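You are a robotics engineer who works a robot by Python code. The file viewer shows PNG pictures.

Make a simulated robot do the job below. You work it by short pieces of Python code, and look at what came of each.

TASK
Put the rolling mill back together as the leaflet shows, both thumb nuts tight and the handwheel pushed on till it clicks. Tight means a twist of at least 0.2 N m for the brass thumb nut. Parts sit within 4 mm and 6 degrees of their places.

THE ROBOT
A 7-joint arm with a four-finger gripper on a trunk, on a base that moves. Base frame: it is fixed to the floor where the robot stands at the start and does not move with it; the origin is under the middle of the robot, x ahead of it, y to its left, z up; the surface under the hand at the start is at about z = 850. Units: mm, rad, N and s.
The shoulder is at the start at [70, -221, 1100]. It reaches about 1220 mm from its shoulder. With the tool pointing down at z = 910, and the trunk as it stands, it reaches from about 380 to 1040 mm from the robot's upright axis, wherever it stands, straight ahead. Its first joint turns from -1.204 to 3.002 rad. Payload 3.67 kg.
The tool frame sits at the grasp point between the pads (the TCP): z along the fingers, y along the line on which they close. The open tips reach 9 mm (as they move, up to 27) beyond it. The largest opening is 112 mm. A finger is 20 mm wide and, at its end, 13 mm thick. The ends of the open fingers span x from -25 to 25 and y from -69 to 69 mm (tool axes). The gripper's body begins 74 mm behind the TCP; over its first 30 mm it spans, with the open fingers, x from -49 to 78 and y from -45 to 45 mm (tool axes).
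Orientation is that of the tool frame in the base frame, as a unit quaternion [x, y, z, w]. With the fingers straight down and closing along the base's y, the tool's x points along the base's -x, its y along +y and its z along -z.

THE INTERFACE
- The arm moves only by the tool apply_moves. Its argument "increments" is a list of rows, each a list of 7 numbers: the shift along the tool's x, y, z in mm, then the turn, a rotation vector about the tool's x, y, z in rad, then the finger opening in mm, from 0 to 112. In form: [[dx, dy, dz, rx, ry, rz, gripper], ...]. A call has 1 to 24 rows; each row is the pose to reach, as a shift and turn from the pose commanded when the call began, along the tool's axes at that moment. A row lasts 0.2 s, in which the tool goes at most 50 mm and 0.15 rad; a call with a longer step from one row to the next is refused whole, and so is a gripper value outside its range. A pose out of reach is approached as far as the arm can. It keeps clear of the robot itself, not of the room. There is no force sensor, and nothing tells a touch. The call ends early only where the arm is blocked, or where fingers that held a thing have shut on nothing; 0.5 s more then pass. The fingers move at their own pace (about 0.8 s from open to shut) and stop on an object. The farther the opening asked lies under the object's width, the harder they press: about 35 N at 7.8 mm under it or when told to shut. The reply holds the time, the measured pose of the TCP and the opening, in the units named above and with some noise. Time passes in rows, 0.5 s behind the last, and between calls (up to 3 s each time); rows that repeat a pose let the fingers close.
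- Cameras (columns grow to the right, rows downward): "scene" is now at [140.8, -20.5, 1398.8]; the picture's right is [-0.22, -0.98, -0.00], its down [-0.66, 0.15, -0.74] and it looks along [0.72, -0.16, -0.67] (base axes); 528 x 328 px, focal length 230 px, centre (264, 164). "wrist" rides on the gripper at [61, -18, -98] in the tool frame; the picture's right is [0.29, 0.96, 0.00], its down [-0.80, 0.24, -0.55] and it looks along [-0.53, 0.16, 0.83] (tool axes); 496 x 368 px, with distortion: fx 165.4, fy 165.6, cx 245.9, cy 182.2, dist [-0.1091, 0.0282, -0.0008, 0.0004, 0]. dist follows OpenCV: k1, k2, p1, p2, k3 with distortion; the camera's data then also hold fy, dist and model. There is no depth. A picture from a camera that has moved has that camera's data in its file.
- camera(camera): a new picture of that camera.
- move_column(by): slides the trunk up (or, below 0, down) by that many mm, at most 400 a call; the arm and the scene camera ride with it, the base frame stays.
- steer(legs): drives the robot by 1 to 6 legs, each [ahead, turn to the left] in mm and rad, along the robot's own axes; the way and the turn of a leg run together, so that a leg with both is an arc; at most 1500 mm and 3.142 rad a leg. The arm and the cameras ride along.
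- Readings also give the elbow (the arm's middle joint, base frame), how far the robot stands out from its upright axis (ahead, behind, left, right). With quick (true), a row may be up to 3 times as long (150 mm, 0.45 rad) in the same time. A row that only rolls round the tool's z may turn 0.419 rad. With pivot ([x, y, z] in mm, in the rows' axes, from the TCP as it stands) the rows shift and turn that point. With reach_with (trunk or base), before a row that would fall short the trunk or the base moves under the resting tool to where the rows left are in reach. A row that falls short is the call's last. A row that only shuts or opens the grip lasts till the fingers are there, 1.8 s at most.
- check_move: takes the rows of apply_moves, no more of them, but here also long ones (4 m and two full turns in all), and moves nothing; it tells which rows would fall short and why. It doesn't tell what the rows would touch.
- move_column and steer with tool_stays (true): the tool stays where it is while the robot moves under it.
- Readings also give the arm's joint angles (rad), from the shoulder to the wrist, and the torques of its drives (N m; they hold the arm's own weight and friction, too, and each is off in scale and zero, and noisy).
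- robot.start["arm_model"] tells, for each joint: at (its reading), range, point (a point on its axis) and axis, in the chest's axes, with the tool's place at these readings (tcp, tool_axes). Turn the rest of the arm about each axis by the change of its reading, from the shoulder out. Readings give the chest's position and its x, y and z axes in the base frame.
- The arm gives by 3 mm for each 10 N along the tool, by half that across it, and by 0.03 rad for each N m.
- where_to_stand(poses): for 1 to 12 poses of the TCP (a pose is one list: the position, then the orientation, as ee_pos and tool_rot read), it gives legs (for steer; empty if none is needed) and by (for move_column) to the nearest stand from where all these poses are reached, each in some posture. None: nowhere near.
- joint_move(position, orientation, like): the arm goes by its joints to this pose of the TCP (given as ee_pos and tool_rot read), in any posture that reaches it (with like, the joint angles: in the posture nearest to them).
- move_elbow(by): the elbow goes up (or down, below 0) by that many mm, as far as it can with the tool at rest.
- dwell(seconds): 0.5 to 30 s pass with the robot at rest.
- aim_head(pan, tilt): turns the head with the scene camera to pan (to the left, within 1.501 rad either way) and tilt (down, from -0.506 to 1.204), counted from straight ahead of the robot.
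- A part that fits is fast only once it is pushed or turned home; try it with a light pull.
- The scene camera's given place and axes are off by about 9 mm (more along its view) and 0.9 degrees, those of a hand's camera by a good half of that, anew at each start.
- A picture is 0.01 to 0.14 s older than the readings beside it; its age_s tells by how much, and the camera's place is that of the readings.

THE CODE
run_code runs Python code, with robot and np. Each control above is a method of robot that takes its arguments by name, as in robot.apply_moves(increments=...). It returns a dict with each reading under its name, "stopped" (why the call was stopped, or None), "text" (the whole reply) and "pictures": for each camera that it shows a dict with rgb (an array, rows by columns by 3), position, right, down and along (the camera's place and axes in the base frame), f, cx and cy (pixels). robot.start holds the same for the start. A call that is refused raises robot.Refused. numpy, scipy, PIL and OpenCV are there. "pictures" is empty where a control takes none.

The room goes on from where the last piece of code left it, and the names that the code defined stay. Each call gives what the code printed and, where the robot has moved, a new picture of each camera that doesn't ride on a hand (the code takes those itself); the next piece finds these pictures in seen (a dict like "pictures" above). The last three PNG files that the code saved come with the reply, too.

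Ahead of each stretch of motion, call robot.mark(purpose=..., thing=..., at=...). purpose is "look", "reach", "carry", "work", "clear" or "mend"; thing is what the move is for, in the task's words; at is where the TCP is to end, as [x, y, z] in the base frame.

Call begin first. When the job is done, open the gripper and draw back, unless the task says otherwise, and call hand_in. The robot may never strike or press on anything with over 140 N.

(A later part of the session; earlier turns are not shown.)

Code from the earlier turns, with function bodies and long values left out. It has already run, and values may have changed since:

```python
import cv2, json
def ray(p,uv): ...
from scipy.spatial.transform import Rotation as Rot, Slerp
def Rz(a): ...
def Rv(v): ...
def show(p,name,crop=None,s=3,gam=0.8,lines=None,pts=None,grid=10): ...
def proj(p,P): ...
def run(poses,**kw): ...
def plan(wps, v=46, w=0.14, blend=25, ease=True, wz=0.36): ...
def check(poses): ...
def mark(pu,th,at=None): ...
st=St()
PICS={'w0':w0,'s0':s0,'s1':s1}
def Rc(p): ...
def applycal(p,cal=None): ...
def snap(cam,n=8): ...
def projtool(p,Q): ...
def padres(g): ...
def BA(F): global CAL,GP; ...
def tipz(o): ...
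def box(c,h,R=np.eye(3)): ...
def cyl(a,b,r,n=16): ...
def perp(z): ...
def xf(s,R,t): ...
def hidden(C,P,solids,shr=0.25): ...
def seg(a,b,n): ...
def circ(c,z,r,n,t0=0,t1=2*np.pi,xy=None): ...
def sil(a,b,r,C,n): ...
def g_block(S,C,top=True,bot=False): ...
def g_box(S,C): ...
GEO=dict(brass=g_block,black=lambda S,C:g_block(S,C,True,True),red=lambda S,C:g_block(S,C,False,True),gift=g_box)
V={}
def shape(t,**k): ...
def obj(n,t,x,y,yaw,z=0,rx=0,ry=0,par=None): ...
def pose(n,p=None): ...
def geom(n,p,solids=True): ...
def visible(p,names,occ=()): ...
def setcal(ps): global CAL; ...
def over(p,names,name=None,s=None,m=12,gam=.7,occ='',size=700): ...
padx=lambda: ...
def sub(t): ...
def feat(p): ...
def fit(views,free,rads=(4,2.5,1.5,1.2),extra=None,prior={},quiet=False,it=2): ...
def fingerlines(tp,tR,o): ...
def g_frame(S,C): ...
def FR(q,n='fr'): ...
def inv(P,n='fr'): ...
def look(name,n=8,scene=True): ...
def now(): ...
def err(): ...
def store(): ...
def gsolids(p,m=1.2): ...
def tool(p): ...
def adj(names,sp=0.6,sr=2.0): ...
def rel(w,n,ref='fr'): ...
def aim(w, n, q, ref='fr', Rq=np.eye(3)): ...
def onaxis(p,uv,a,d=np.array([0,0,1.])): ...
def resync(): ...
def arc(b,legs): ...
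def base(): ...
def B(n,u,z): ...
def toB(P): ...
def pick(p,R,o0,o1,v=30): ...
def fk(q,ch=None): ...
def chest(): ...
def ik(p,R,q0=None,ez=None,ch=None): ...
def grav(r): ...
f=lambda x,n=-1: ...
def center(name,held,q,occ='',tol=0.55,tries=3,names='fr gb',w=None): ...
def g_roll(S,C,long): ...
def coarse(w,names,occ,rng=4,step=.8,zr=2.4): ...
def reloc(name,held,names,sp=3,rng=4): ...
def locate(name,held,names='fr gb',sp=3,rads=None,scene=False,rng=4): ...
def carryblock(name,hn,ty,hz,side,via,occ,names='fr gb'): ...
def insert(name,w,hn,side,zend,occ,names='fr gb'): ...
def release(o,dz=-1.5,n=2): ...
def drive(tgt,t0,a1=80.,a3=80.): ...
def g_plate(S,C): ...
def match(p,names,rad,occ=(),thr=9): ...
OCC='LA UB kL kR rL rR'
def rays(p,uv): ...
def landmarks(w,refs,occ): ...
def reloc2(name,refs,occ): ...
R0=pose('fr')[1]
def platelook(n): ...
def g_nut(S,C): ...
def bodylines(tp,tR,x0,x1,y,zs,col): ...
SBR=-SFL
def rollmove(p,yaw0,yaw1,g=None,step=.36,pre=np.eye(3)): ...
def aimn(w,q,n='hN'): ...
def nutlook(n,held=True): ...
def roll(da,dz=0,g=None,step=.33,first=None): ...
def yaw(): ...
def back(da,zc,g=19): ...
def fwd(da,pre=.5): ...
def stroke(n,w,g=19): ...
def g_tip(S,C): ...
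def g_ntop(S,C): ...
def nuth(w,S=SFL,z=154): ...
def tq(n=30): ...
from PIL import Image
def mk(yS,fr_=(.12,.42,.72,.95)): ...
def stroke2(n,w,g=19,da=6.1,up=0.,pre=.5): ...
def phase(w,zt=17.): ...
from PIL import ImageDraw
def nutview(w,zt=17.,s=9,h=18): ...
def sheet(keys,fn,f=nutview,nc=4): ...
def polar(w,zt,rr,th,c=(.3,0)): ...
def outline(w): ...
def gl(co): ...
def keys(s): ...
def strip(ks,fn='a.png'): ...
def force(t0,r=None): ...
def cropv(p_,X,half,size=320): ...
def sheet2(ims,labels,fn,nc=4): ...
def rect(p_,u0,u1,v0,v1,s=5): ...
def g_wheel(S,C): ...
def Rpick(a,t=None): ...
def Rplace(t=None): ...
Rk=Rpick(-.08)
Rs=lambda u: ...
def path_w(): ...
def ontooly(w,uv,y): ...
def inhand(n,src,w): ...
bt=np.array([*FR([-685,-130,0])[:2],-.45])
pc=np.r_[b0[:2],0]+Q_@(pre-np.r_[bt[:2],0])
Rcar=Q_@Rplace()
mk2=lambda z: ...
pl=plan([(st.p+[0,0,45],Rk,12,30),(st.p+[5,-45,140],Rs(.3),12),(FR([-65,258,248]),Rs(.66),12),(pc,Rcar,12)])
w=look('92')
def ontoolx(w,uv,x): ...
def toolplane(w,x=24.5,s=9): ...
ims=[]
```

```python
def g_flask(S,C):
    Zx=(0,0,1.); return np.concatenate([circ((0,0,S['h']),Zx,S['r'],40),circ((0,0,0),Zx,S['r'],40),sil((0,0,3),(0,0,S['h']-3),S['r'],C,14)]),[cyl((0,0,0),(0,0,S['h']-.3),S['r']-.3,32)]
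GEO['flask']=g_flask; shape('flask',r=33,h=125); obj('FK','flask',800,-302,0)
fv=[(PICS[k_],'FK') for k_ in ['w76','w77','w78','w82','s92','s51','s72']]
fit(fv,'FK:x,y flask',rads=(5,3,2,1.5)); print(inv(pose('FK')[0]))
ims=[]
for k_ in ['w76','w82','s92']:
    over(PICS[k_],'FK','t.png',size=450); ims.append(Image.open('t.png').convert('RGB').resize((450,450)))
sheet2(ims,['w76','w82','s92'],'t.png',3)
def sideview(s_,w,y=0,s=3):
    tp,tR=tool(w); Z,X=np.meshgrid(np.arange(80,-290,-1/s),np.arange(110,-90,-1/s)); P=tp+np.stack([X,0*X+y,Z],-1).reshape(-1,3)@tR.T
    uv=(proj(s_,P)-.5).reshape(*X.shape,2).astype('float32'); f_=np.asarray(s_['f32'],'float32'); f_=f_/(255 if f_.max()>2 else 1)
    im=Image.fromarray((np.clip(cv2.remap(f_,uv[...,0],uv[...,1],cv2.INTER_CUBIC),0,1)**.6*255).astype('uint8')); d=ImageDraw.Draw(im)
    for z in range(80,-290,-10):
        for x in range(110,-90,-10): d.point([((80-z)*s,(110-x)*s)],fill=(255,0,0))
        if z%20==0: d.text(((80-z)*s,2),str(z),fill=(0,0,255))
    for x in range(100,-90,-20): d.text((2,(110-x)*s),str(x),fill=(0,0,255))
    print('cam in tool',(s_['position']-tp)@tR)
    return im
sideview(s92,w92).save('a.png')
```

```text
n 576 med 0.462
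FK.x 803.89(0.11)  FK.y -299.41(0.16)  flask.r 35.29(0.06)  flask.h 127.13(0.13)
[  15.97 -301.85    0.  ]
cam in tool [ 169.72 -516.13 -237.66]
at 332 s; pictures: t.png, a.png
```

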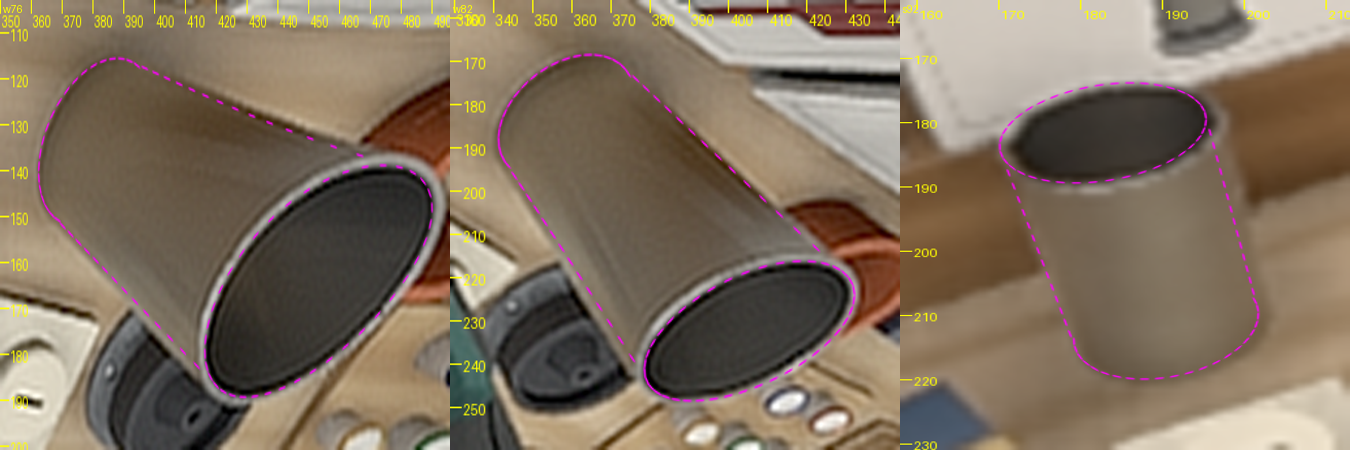

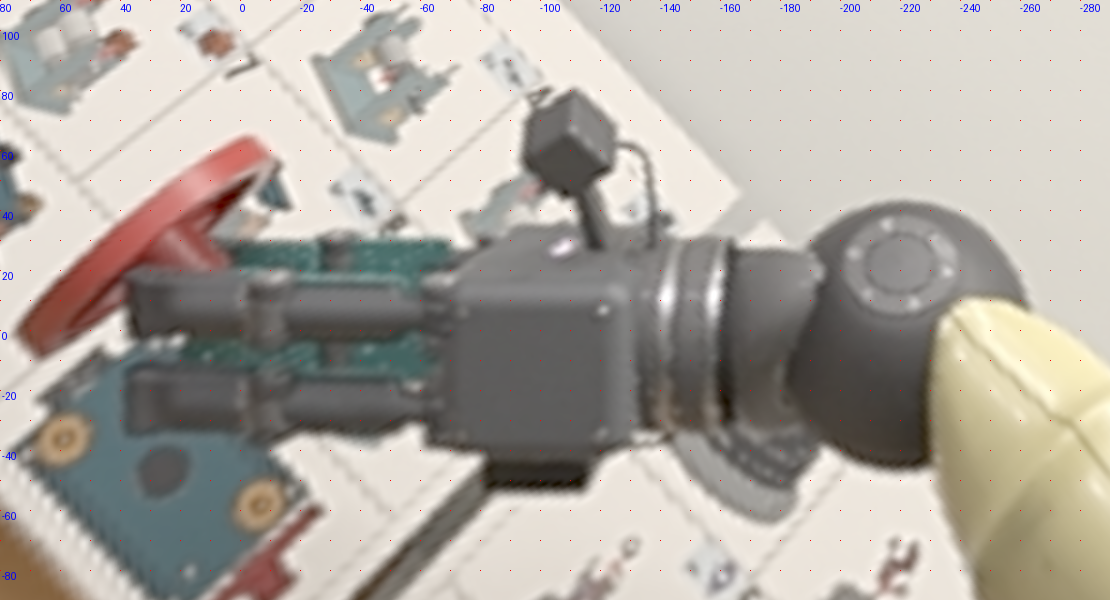

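```python
def g_stub(S,C):
    Yx=(0,1.,0); r=S['r']
    return np.concatenate([sil((0,1.5,0),(0,S['L']-1,0),r,C,10),circ((0,0,0),Yx,r,24),circ((0,S['L'],0),Yx,S['R'],24),sil((0,S['L']+1,0),(0,S['L']+8,0),S['R'],C,4)]),[cyl((0,.2,0),(0,S['L']+1,0),r-.15,24),cyl((0,S['L']+.2,0),(0,S['L']+30,0),S['R']-.15,24)]
GEO['stub']=g_stub; shape('stub',r=5.6,L=19.4,R=8.5); obj('SB','stub',.5,-91.4,0,z=52.3,par='fr')
Sx=FR([.5,-82,52.3]); cand=[]
for k_,p_ in PICS.items():
    if k_[0]!='w' or not k_[1:].isdigit() or int(k_[1:])<27: continue
    v_=visible(p_,['SB'],['fr']+(['TP'] if int(k_[1:])>=55 else [])+(['hW'] if int(k_[1:])>=90 else []))['SB']
    if len(v_[0])>12 and np.linalg.norm(p_['position']-Sx)<420: cand.append(k_); print(k_,len(v_[0]),inv(p_['position']).round(),'aw%s.0'%k_[1:] in V,end=' | ')
sheet2([cropv(PICS[k_],Sx,22,200) for k_ in cand[:42]],cand[:42],'a.png',7)
```

```text
w27 53 [-22.  66. 196.] True | w28 51 [-21.  66. 167.] True | w29 55 [-21.  66. 289.] True | w31 23 [-62.  30. 285.] True | w32 15 [-61.  31. 270.] True | w33 67 [-220. -269.  175.] True | w34 37 [-62. -75. 286.] True | w35 35 [-62. -74. 272.] True | w36 53 [-62. -73. 292.] True | w38 55 [-22.  68. 237.] True | w39 53 [-21.  66. 210.] True | w40 55 [-22.  68. 296.] True | w43 15 [-62.  31. 278.] True | w44 14 [-62.  30. 265.] True | w45 25 [-62.  30. 298.] True | w48 28 [-103. -104.  317.] True | w49 37 [-62. -74. 279.] True | w50 35 [-64. -75. 266.] True | w51 52 [-65. -76. 298.] True | w55 17 [-101.  -13.  321.] True | w56 18 [-62. -21. 300.] True | w57 14 [-63. -21. 287.] True | w76 30 [ 90. -44. 297.] True | w77 29 [ 90. -43. 297.] True | w78 14 [ 88. -32. 283.] True | w79 13 [ 88. -32. 274.] True | w80 13 [ 84. -22. 272.] True | w92 71 [ -48. -165.  384.] True |
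at 332 s; pictures: a.png
```

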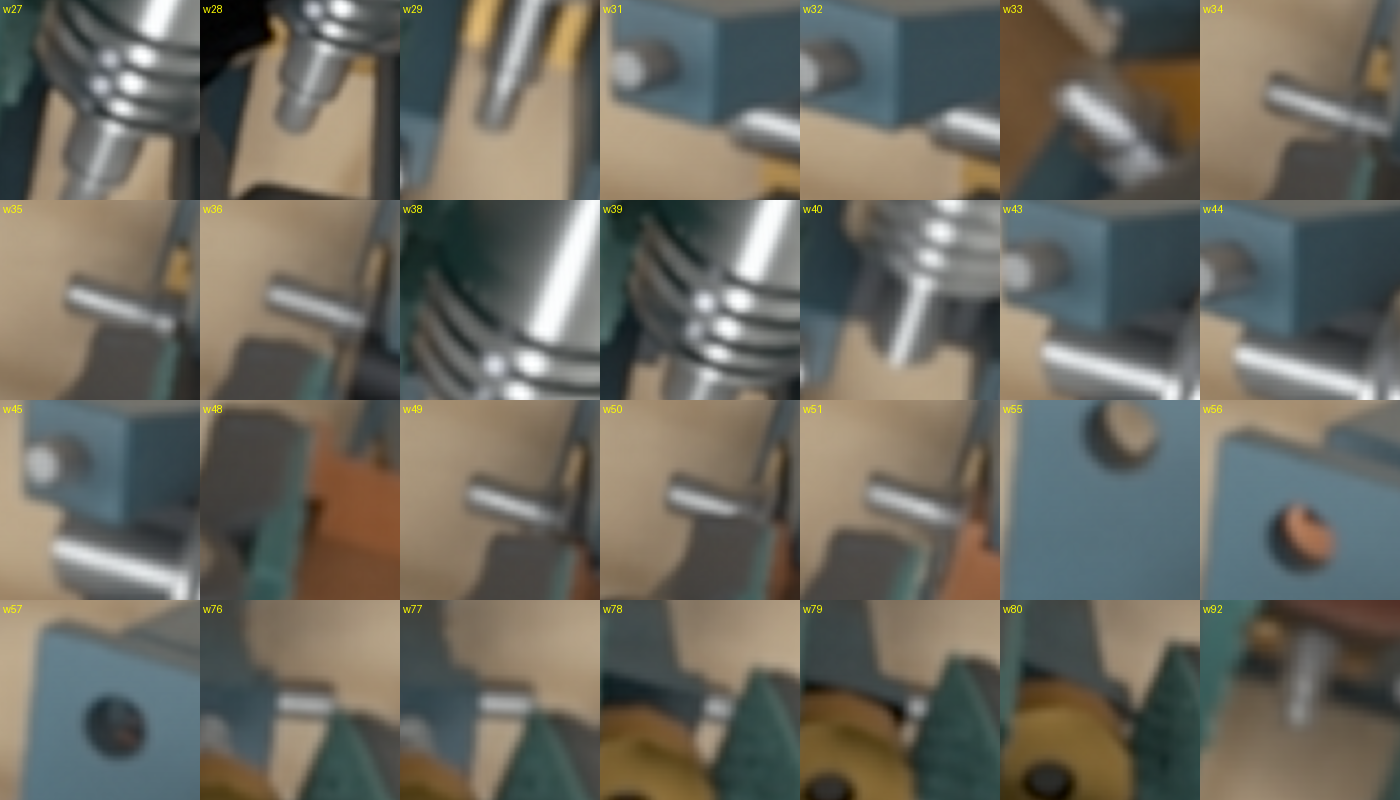

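```python
sv=['w49','w50','w51','w76','w77','w92']
fit([(PICS[k_],'SB','fr'+(' TP' if k_>'w55' else '')+(' hW' if k_>'w89' else '')) for k_ in sv],'SB:x,y,z stub:r,L,R',rads=(1.5,1.2))
ims=[]
for k_ in sv:
    over(PICS[k_],'SB','t.png',size=400,m=6,occ='fr'); ims.append(Image.open('t.png').convert('RGB').resize((400,400)))
sheet2(ims,sv,'t.png',3)
RW=np.array([[0,1.,0],[0,0,-1],[-1,0,0]])  # wheel axes in the frame: x down, y along frame x, z outward
print(Rot.from_matrix(RW).as_rotvec(),rel(w92,'hW'))
def wpose(w,q,yaw=0,pitch=0): return aim(w,'hW',q,Rq=Rz(yaw)@Rv(np.array([-pitch,0,0]))@RW)
def boxpts(x,y,z,n=7): return np.array([(a,b,c) for a in np.linspace(*x,n) for b in np.linspace(*y,n) for c in np.linspace(*z,n*3)])
def cylpts(r,z,n=12): return np.array([(r*np.cos(a),r*np.sin(a),c) for a in np.linspace(0,6.28,40) for c in np.linspace(*z,n)])
HP=dict(fing=np.r_[boxpts((-25,25),(-26,-13),(-14,26)),boxpts((-25,25),(13,26),(-14,26))],knuck=np.array([(x,s*(26+7*np.cos(a)),-20+7*np.sin(a)) for x in(-27,27) for s in(1,-1) for a in np.linspace(0,6.28,20)]),body=boxpts((-29,29),(-45,45),(-137,-74)),prot=boxpts((-49,-29),(-20,20),(-121,-84)),fl=cylpts(32,(-195,-135),30))
def clear(w,p,R):
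    tp,tR=tool(w); p=p+tp-w['cp']; R=R@w['cR'].T@tR; out={}
    t,Q=pose('hW',w); H=dict(HP,wheel=((cylpts(45.6,(0,9.6),2)@Q.T+t)-tp)@tR)
    for k,X in H.items():
        P=p+X@R.T; g=np.array([inv(x,'gb') for x in P]); d=np.c_[np.abs(g[:,:2])-49.7,g[:,2]-42]; dg=(np.linalg.norm(np.maximum(d,0),axis=1)+np.minimum(d.max(1),0)).min()
        f=P-pose('FK')[0]; d=np.c_[np.hypot(f[:,0],f[:,1])-36.5,f[:,2]-127.5]; df=(np.linalg.norm(np.maximum(d,0),axis=1)+np.minimum(d.max(1),0)).min()
        if dg<15: out[k+'-box']=round(float(dg),1)
        if df<15: out[k+'-flask']=round(float(df),1)
    return out
for q_,ya,pi_ in [((14,-97,100),.03,.06),((14,-96,75),.03,.06),((14,-95,55),.03,.06),((14,-94,53),.05,.0),((.5,-92,52.5),.06,.0),((.5,-92,52.5),.06,.03),((.5,-84,52.5),.035,0),((.5,-72,52.5),.0,0),((.5,-72,52.5),.02,0)]:
    print(q_,ya,pi_,clear(w92,*wpose(w92,q_,ya,pi_)))
```

```text
n 236 med 0.264
SB.x 0.52(0.09)  SB.y -91.13(0.11)  SB.z 52.47(0.28)  stub.r 5.45(0.08)  stub.L 19.66(0.24)  stub.R 8.77(0.31)
[ 1.21  1.21 -1.21] (array([-27.48, -96.41, 269.24]), array([ 1213.8 ,  1208.03, -1185.5 ]))
(14, -97, 100) 0.03 0.06 {}
(14, -96, 75) 0.03 0.06 {'fing-box': 12.4, 'wheel-box': 13.9}
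(14, -95, 55) 0.03 0.06 {'fing-box': 11.1, 'knuck-box': 13.7, 'prot-flask': 9.2, 'wheel-box': 12.7}
(14, -94, 53) 0.05 0.0 {'fing-box': 12.2, 'knuck-box': 9.2, 'body-flask': 12.4, 'prot-flask': 6.5, 'fl-flask': 9.7, 'wheel-box': 14.1}
(0.5, -92, 52.5) 0.06 0.0 {'fing-box': -0.2, 'knuck-box': 4.3, 'body-flask': 14.2, 'prot-flask': 9.2, 'fl-flask': 10.7}
(0.5, -92, 52.5) 0.06 0.03 {'fing-box': -0.2, 'knuck-box': 6.5, 'prot-flask': 11.0}
(0.5, -84, 52.5) 0.035 0 {'fing-box': -0.8, 'knuck-box': 4.3}
(0.5, -72, 52.5) 0.0 0 {'fing-box': -1.3, 'knuck-box': 4.3}
(0.5, -72, 52.5) 0.02 0 {'fing-box': -0.2, 'knuck-box': 4.3}
at 332 s; pictures: t.png
```

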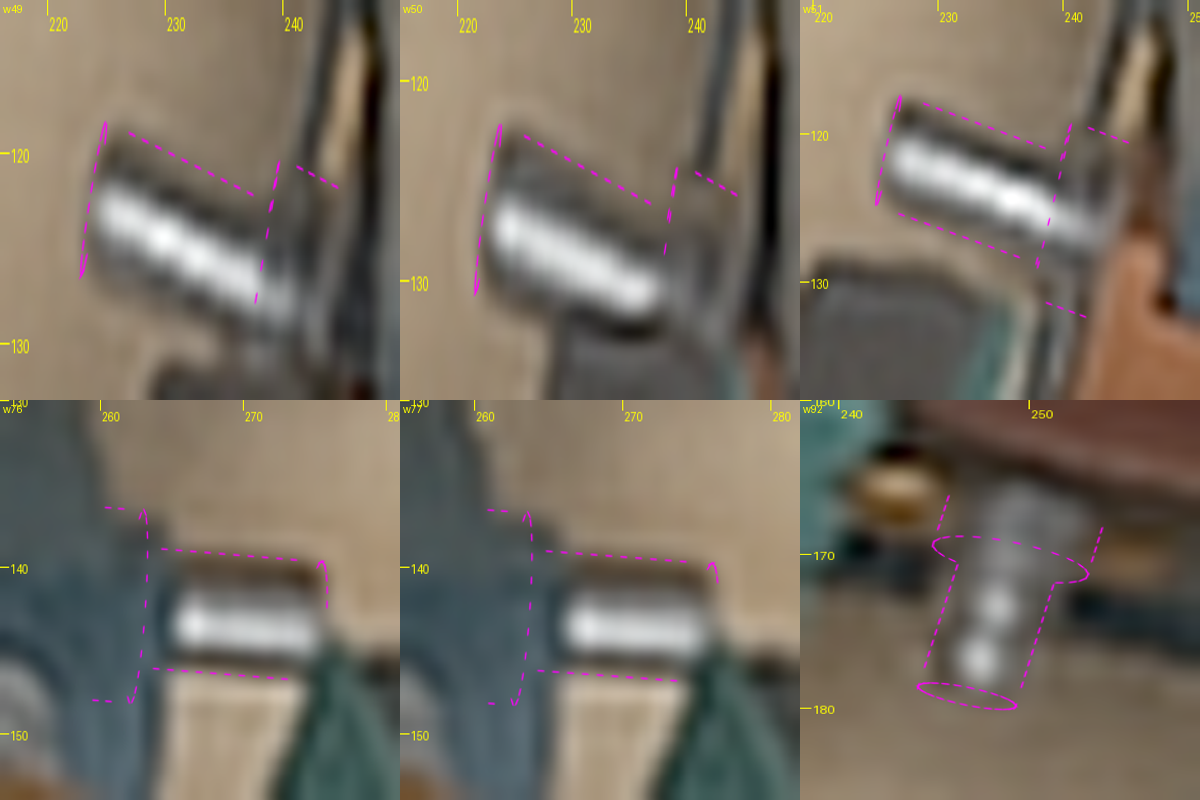

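```python
p,R_=wpose(w92,(12,-96.5,112),.04,.05)
pl=plan([(st.p+(p-st.p)*[.75,.75,.45],R_,12,40),(p,R_,12,30)]); check(pl); run(pl)
def wlook(n,scene=False,names='fr TP gb SB'):
    w=look(n,scene=scene); fit([(w,'hW','fr TP')],'hW hW:z,rx,ry',rads=(2,1.5,1.2),prior={'hW.x':.5,'hW.y':.5,'hW.z':.5,'hW.rx':5,'hW.yaw':5,'hW.ry':20})
    reloc(n,'hW '+OCC+' N1 N2s',names); t,Q=pose('hW',w)
    print('WHEEL',inv(t),'tilt',1000*Rot.from_matrix(R0.T@Q@RW.T).as_rotvec(),'dev',inv(tool(w)[0])-inv(st.p),'rotdev',1000*R0.T@Rot.from_matrix(tool(w)[1]@st.R.T).as_rotvec()); return w
obj('N2s','nut',SBR[0],SBR[1],0,z=140.5,par='fr')
inhand('hW','WH',w90)
w=wlook('93',True); over(w,'hW fr TP SB N2s','a.png',size=1100,occ=OCC); show(w,'b.png',None,2)
```

```text
7 rows: every row is in reach
t 333.4 pos [ 842.6 -143.5  964.4] err [-1.09  1.39 -1.99] rerr(mrad) [-0.95  2.18 -6.23] open 25.9 stopped None
   q [ 2.    0.52  1.09  1.83 -0.65 -0.73  2.19] tau [56.14 -3.2  19.6  -0.1   0.54  1.1   0.27]
hW [-31.67  -0.17 -33.85] [ 0.01 -0.    0.8 ]
look 93 tool [ 841.62 -144.38  963.98] err [-2.07  0.51 -2.41] rerr [-0.18  2.68 -4.54]
n 131 med 0.358
hW.x -31.62(0.11)  hW.y 0.11(0.07)  hW.yaw 9.04(3.07)  hW.z -33.47(0.18)  hW.rx 0.04(3.47)  hW.ry 818.99(3.14)
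n 107 med 0.208
aw93.0 0.77(0.13)  aw93.1 0.45(0.15)  aw93.2 2.60(0.15)  aw93.3 0.73(1.77)  aw93.4 -3.74(1.25)  aw93.5 0.99(1.21)
rel [ 10.38 -95.94 112.03] [ 1141.59  1210.93 -1199.41]
WHEEL [ 10.38 -95.94 112.03] tilt [-37.87  10.34  47.47] dev [-1.5   0.58  0.19] rotdev [ 0.82 -0.88 -3.55]
at 333 s; pictures: scene, a.png, b.png
```

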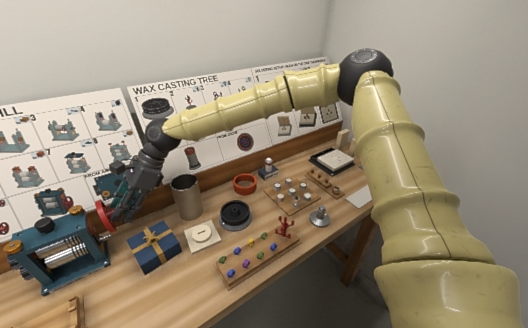

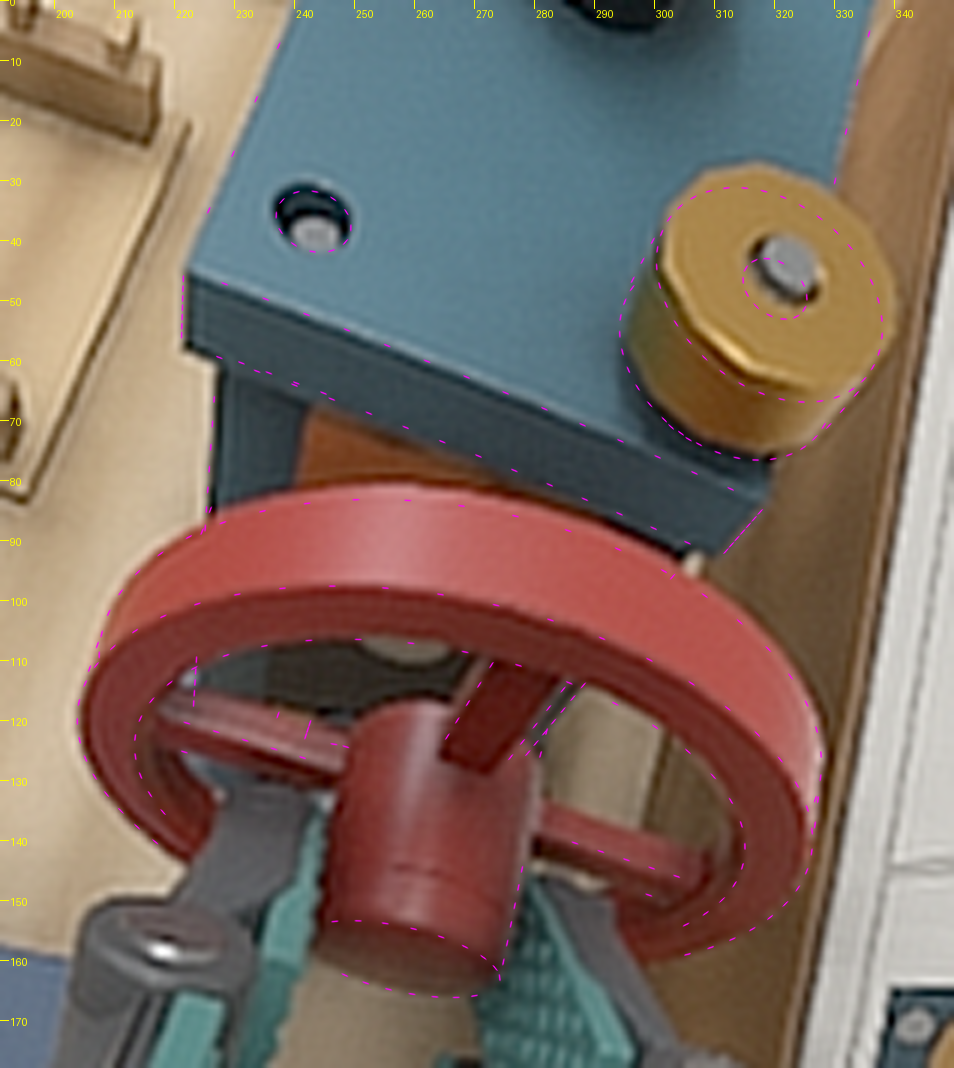

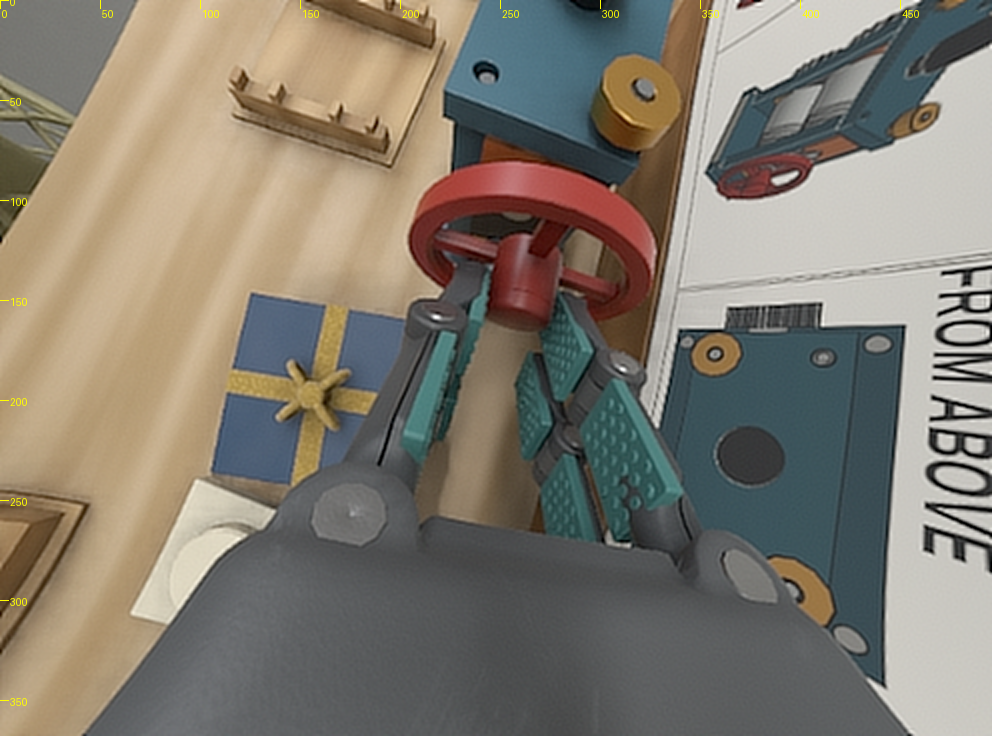

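```python
keep=dict(V); V['N2s.z']=142.5
fit([(w93,'N2s')],'N2s:x,y,z nut:h0',rads=(2,1.5,1.2)); over(w93,'N2s TP','a.png',size=800)
res2={k:V[k] for k in ['N2s.x','N2s.y','N2s.z']}; V.update(keep); V.update(res2)
Nn=np.array([744.5,215.7,856.]); cand=[]
for k_,p_ in PICS.items():
    if not k_[1:].isdigit() or int(k_[1:])>74: continue
    dv=Nn-p_['position']
    if dv@np.array(p_['along'])/np.linalg.norm(dv)<.45: continue
    uv=proj(p_,Nn[None])[0]; H_,W_=p_['rgb'].shape[:2]
    if 10<uv[0]<W_-10 and 10<uv[1]<(240 if k_[0]=='w' and 60<uv[0]<400 else H_-10): cand.append((np.linalg.norm(dv)**2/p_['f']/np.hypot(*dv[:2])/(-np.linalg.norm(dv)/dv[2]),k_))
cand.sort(); L_=[t[1] for t in cand[:12]]
sheet2([cropv(PICS[k_],Nn,28,260) for k_ in L_],L_,'b.png',4)
show(w93,'c.png',(400,0,496,90),10)
```

```text
n 71 med 0.314
N2s.x 23.40(0.15)  N2s.y -54.16(0.46)  N2s.z 143.65(0.33)  nut.h0 2.79(0.17)
at 333 s; pictures: a.png, b.png, c.png
```

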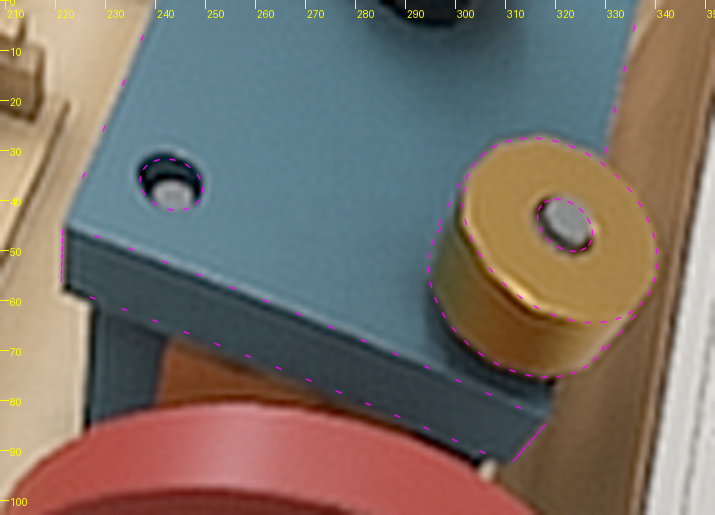

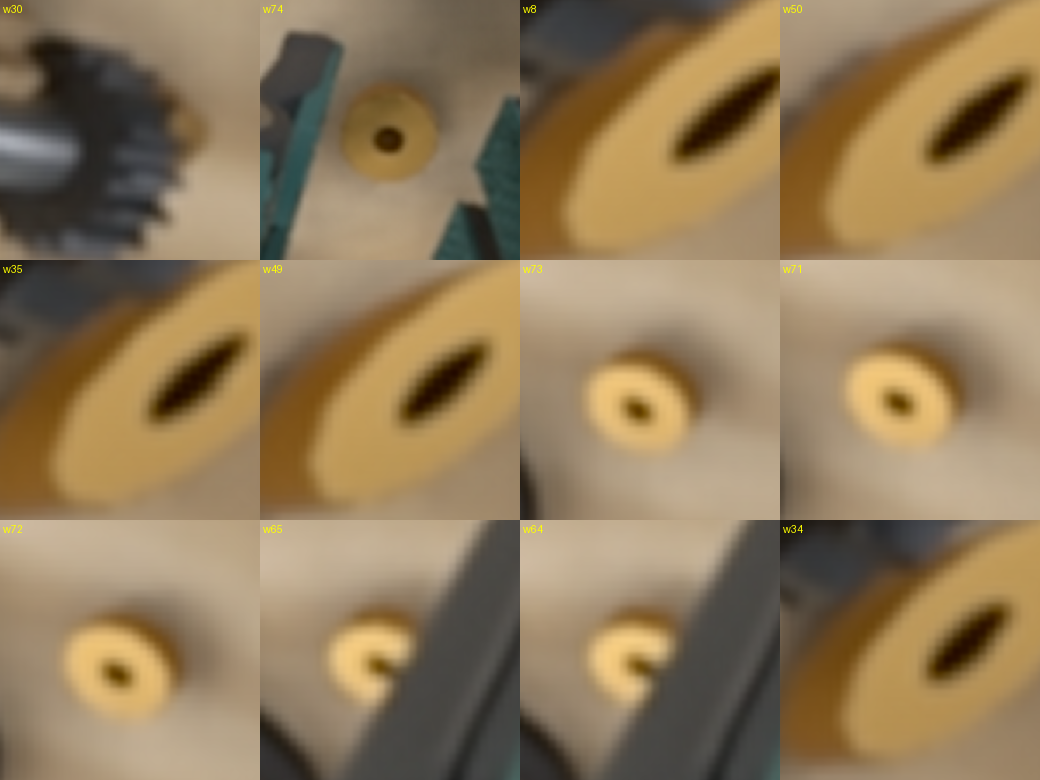

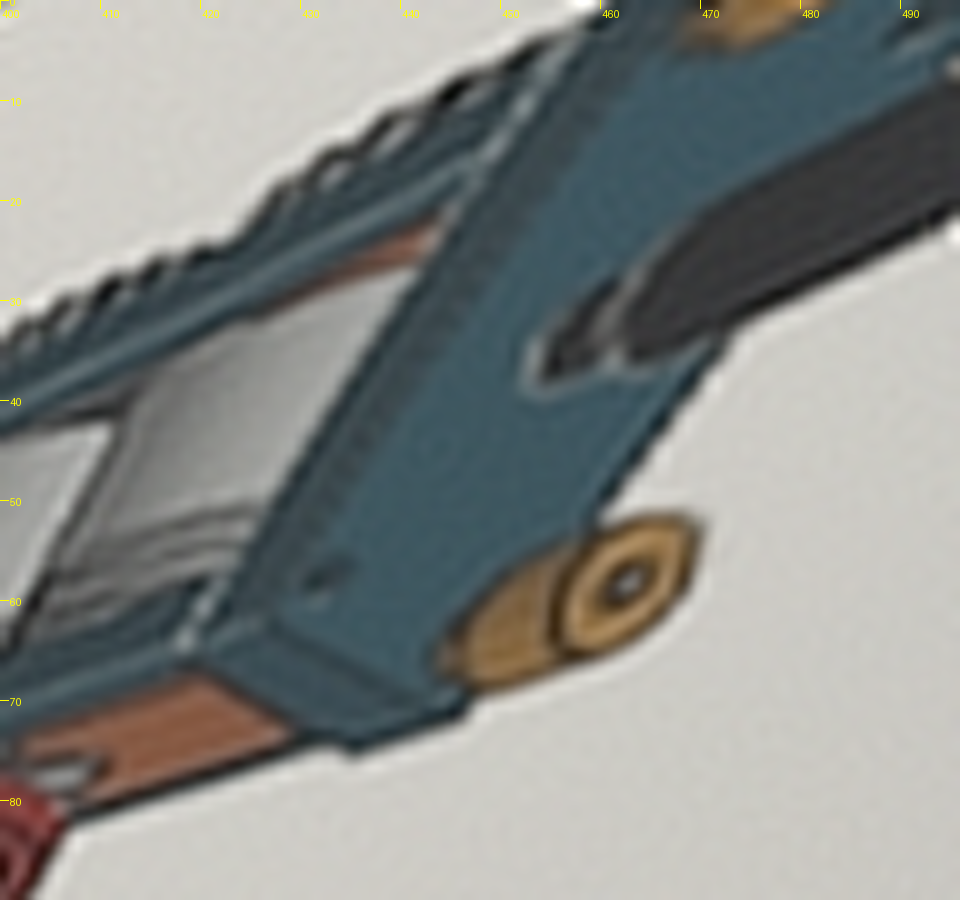

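```python
p,R_=wpose(w93,(13,-94.5,53.5),.05,.02); pm,Rm=wpose(w93,(13,-95.3,75),.045,.035)
print(clear(w93,p,R_),clear(w93,pm,Rm))
run(plan([(pm,Rm,12,20),(p,R_,12,14)]))
w=wlook('94',True); over(w,'hW fr TP SB N2s','a.png',size=1100,occ=OCC); show(w,'b.png',(215,90,305,170),11)
```

```text
{'fing-box': 10.5, 'knuck-box': 9.9, 'prot-flask': 7.6, 'fl-flask': 14.2, 'wheel-box': 13.2} {'fing-box': 11.8, 'prot-flask': 13.1, 'wheel-box': 14.2}
t 334.9 pos [ 846.  -142.1  905.7] err [-0.65  2.17 -1.34] rerr(mrad) [-1.5  -1.11 -1.44] open 25.9 stopped None
   q [ 1.92  0.51  1.07  1.83 -0.69 -0.66  2.14] tau [58.67 -3.56 19.79  1.3   0.26  1.16  0.16]
look 94 tool [ 845.49 -142.63  906.43] err [-1.16  1.64 -0.61] rerr [-3.98 -1.87  2.33]
n 132 med 0.381
hW.x -31.55(0.12)  hW.y 0.14(0.08)  hW.yaw 10.88(2.87)  hW.z -33.53(0.20)  hW.rx 2.62(3.33)  hW.ry 817.91(3.30)
n 101 med 0.145
aw94.0 1.05(0.09)  aw94.1 0.50(0.10)  aw94.2 -0.01(0.22)  aw94.3 -1.22(1.32)  aw94.4 -0.20(1.44)  aw94.5 -2.10(0.86)
rel [ 13.7  -93.09  52.35] [ 1153.47  1210.1  -1177.75]
WHEEL [ 13.7  -93.09  52.35] tilt [-26.38  -6.11  53.39] dev [-0.67  2.03 -0.62] rotdev [-4.47 -3.36  0.24]
at 335 s; pictures: scene, a.png, b.png
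```

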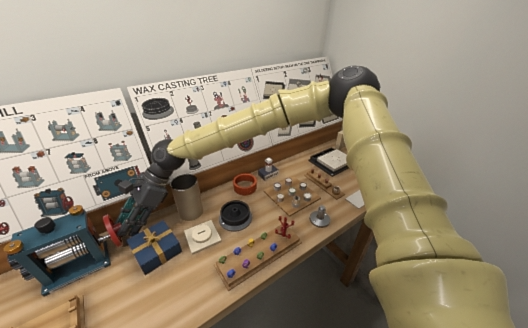

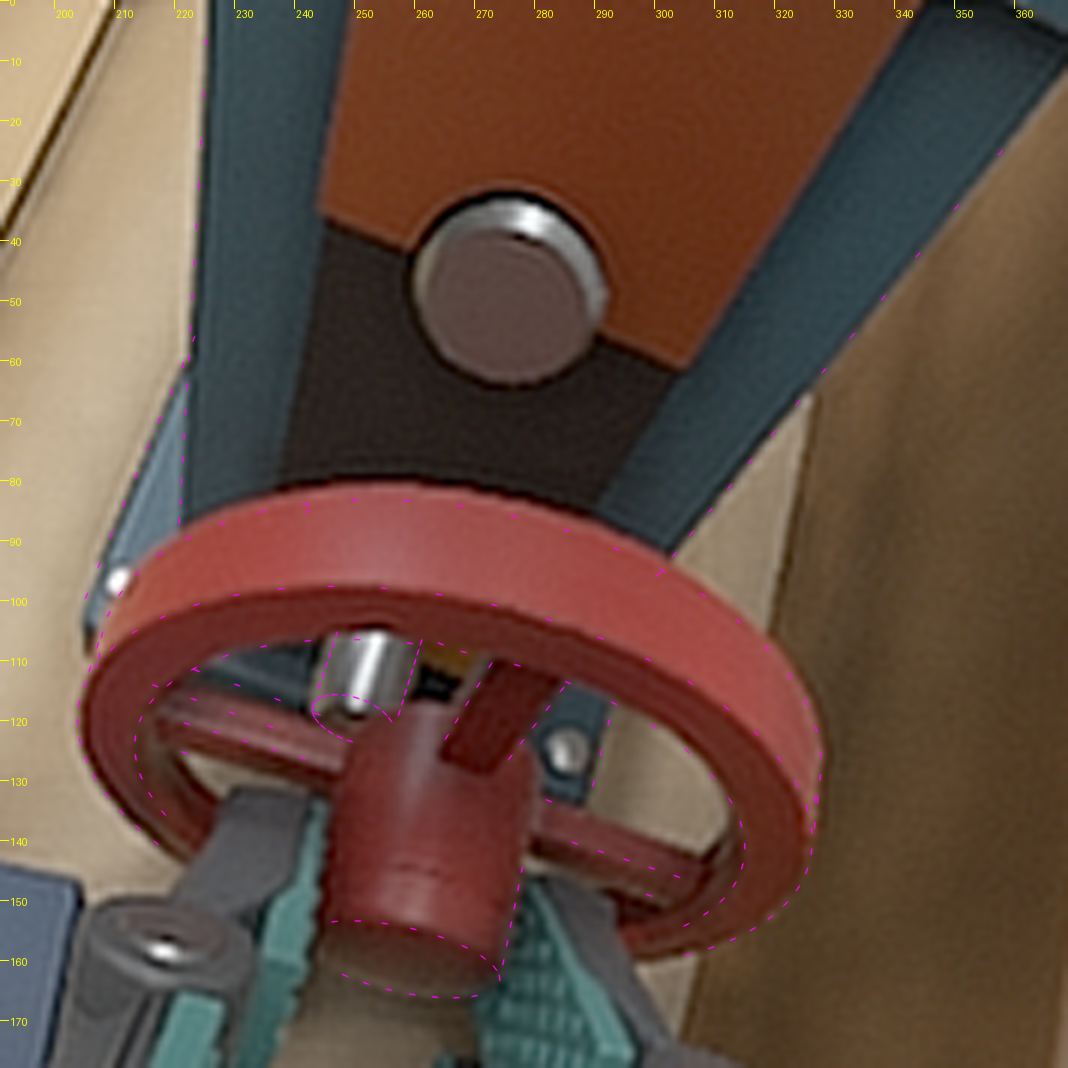

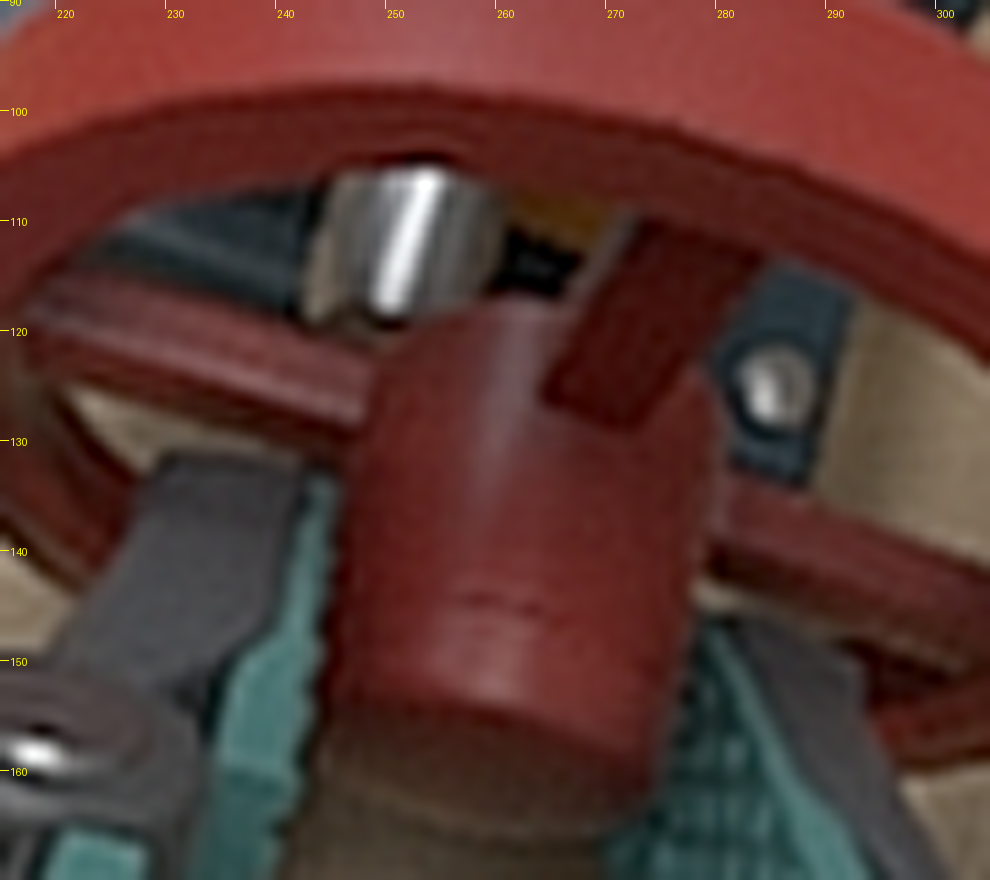

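```python
def g_wheel(S,C):
    R,ri,h,r,H,s,hs=S['R'],S['ri'],S['h'],S['r'],S['H'],S['s'],S['hs']; Zx=(0,0,1.)
    E=[circ((0,0,h),Zx,R-.2,60),circ((0,0,0.1),Zx,R-.1,60),circ((0,0,h),Zx,ri,48),circ((0,0,0),Zx,ri,48),circ((0,0,H),Zx,r-.1,30),circ((0,0,0),Zx,r,36),sil((0,0,h),(0,0,H),r,C,8),sil((0,0,0),(0,0,h),R,C,3)]
    O=[cyl((0,0,0.2),(0,0,H-.2),r-.2,20)]
    for k in range(4):
        Q=Rz(k*np.pi/2)
        for e in (1,-1):
            for z in (hs,h-hs): E.append(seg(Q@[r+2,e*s,z],Q@[ri-2,e*s,z],5))
        O.append(box(Q@[(r+ri)/2,0,h/2],np.array([(ri-r)/2+1,s-.1,hs-h/2-.1]),Q))
    for k in range(24):
        Q=Rz(k*np.pi/12); O.append(box(Q@[(R+ri)/2-.15,0,h/2],np.array([(R-ri)/2-.5,R*.131,h/2-.2]),Q))
    return np.concatenate(E),O
GEO['wheel']=g_wheel; shape('wheel',h=10,s=3,hs=8.5,ri=38); inhand('hW','WH',w90)
hv=[(PICS['w'+k_],'hW') for k_ in ['90','91','92','93','94']]
fit(hv+[(w89,'WH')],'hW hW:z,rx,ry WH WH:z wheel:ri,h,r,H,s,hs',rads=(2.5,2,1.5,1.5))
ims=[]
for k_ in ['w90','w91','w93','w94']:
    over(PICS[k_],'hW','t.png',size=700,m=5); ims.append(Image.open('t.png').convert('RGB').resize((700,500)))
sheet2(ims,['w90','w91','w93','w94'],'t.png',2)
keep=dict(V); fit([(w94,'SB','hW')],'SB:x,y',rads=(2.5,2,1.5)); over(w94,'SB UB kR rR fr','a.png',size=900,occ='hW'); sbx,sby=V['SB.x'],V['SB.y']; V.update(keep)
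t,Q=pose('hW',w94); print('WHEEL',inv(t),'tilt',1000*Rot.from_matrix(R0.T@Q@RW.T).as_rotvec())
```

```text
hW [-31.67  -0.17 -33.85] [ 0.01 -0.    0.8 ]
n 1159 med 0.257
hW.x -32.06(0.04)  hW.y -0.06(0.03)  hW.yaw 8.71(1.20)  hW.z -34.73(0.10)  hW.rx 3.25(1.63)  hW.ry 807.71(1.27)  WH.x 852.52(0.11)  WH.y 399.60(0.05)  WH.yaw -95.98(3.92)  WH.z -0.33(0.12)  wheel.ri 38.75(0.04)  wheel.h 10.69(0.05)  wheel.r 12.52(0.04)  wheel.H 27.90(0.07)  wheel.s 3.62(0.04)  wheel.hs 7.78(0.05)
n 27 med 0.618
SB.x 0.68(0.20)  SB.y -92.73(0.17)
WHEEL [ 13.45 -91.92  51.79] tilt [-36.6   -5.38  51.33]
at 335 s; pictures: t.png, a.png
```

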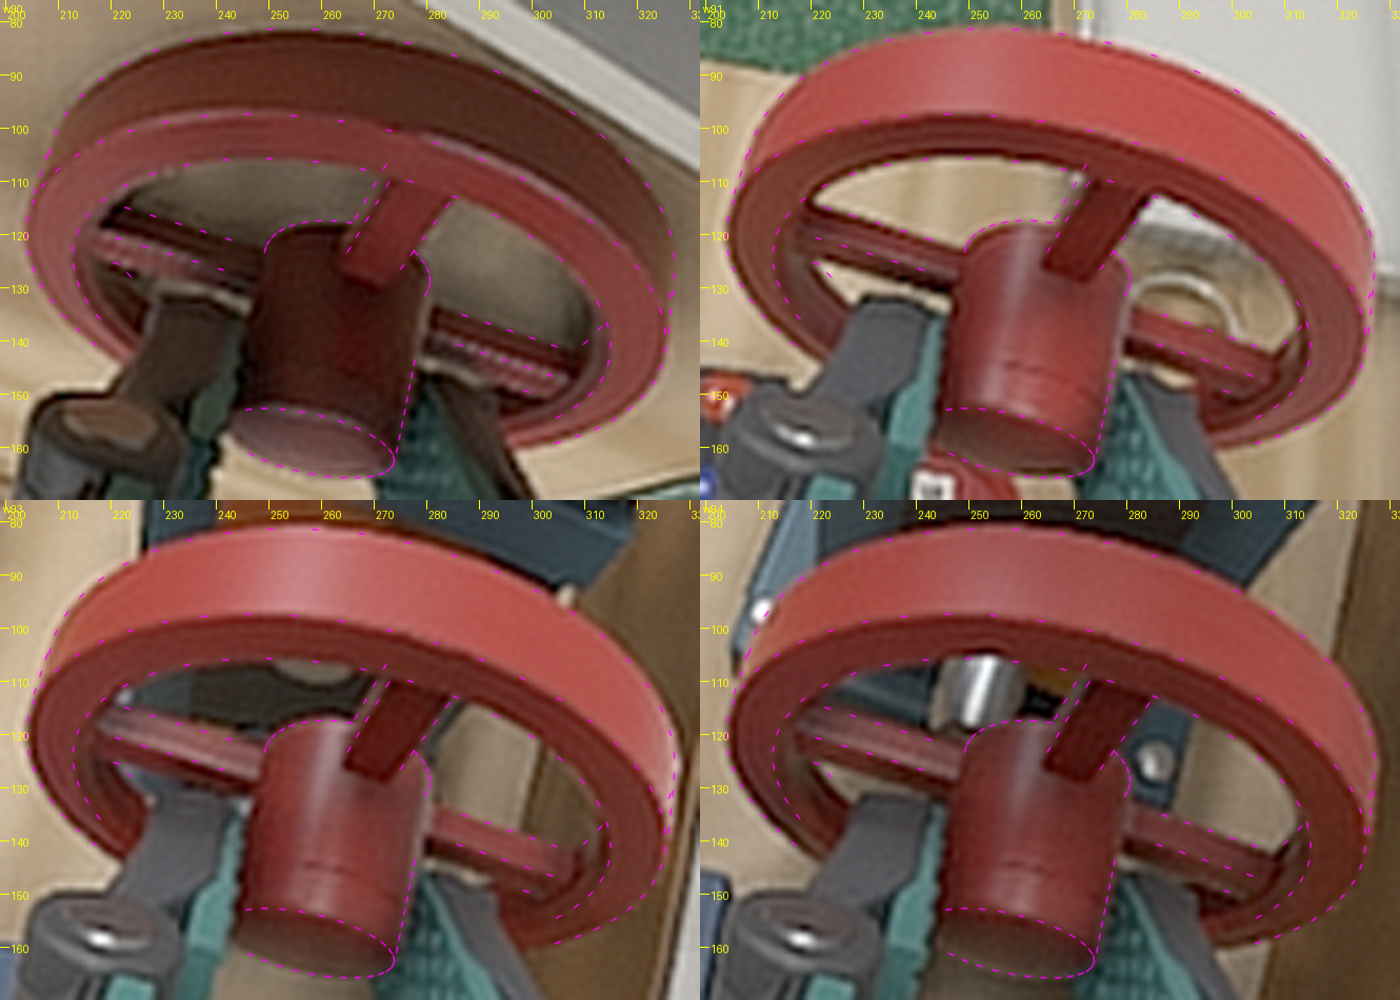

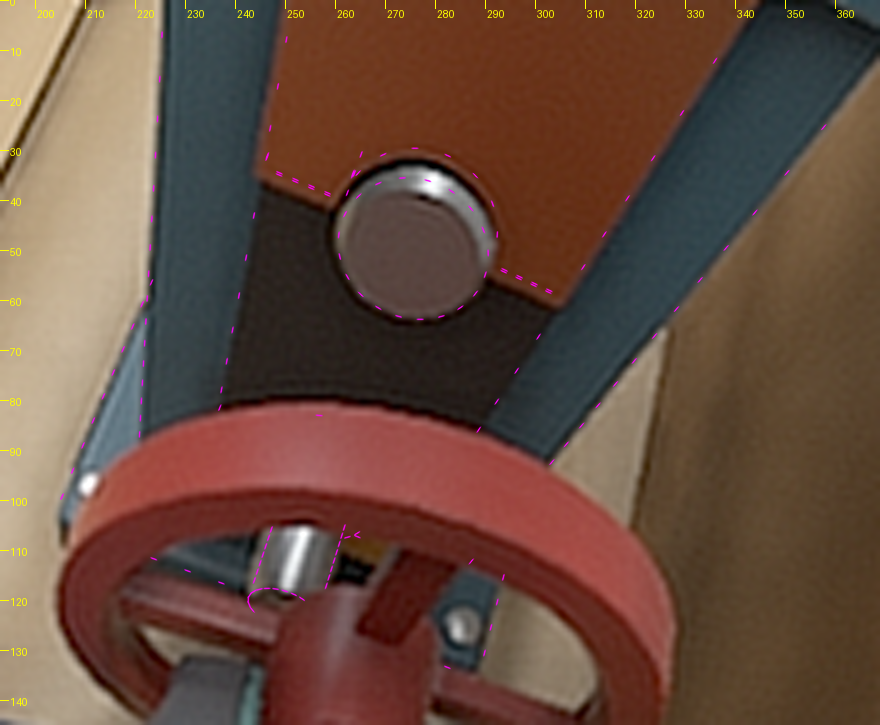

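```python
keep=dict(V)
print(s94.keys())
fr_,pr_=adj('s94',4,4); 
for i in range(6): V['as94.%d'%i]=0.
fit([(s94,'fr TP gb FK','hW '+OCC+' N1 N2s')],fr_,rads=(2,1.5,1.2),prior=pr_)
t,Q=pose('hW',w94); e=Rot.from_matrix(R0.T@Q).as_euler('ZXY'); print(e)
# wheel as a frame-fixed thing, via an upright carrier
obj('WA','tip',*inv(t)[:2],0,z=inv(t)[2],par='fr'); e0=Rot.from_matrix(R0.T@Q@RW.T).as_euler('ZXY'); V['WA.yaw'],V['WA.rx'],V['WA.ry']=1000*e0
e1=Rot.from_matrix(RW).as_euler('ZXY'); obj('WF','wheel',0,0,e1[0],rx=e1[1],ry=e1[2],par='WA'); print(np.abs(pose('WF')[1]-Q).max())
fit([(s94,'WF','fr')],'WA:y,z',rads=(1.5,1.2)); fit([(s94,'SB','fr WF')],'SB:z',rads=(1.2,1))
over(s94,'WF SB fr','a.png',size=1100); show(s94,'b.png',(85,195,145,255),16)
print([(k,round(V[k],2)) for k in V if k.split('.')[0] in ('UB','kR','rR','bR','LA')])
```

```text
dict_keys(['position', 'right', 'down', 'along', 'f', 'cx', 'cy', 'age_s', 'rgb', 'f32', 'base', 'p0', 'R0', 'R', 'tool', 'open'])
n 388 med 0.283
as94.0 1.27(1.62)  as94.1 0.67(1.95)  as94.2 -0.47(1.72)  as94.3 -3.19(2.23)  as94.4 1.63(2.98)  as94.5 0.30(2.22)
[-1.52  0.    1.53]
5.065392549852277e-16
n 127 med 0.273
WA.y -92.51(0.27)  WA.z 54.85(0.97)
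n 45 med 0.489
SB.z 51.00(0.80)
[('bR.x', np.float64(0.53)), ('bR.y', np.float64(-52.47)), ('bR.z', np.float64(34.35)), ('bR.yaw', 0.0), ('bR.rx', 0.0), ('bR.ry', 0.0), ('LA.x', np.float64(1.03)), ('LA.y', np.float64(-0.13)), ('LA.z', np.float64(52.0)), ('LA.yaw', 0.0), ('LA.rx', np.float64(12.91)), ('LA.ry', 0.0), ('kR.x', 0.0), ('kR.y', -52.75), ('kR.z', np.float64(54.07)), ('kR.yaw', 0.0), ('kR.rx', 0.0), ('kR.ry', 0.0), ('UB.x', np.float64(0.27)), ('UB.y', np.float64(-0.36)), ('UB.z', np.float64(95.52)), ('UB.yaw', 0.0), ('UB.rx', np.float64(9.49)), ('UB.ry', 0.0), ('rR.x', 0.0), ('rR.y', -52.75), ('rR.z', np.float64(95.95)), ('rR.yaw', 0.0), ('rR.rx', 0.0), ('rR.ry', 0.0)]
at 335 s; pictures: a.png, b.png
```

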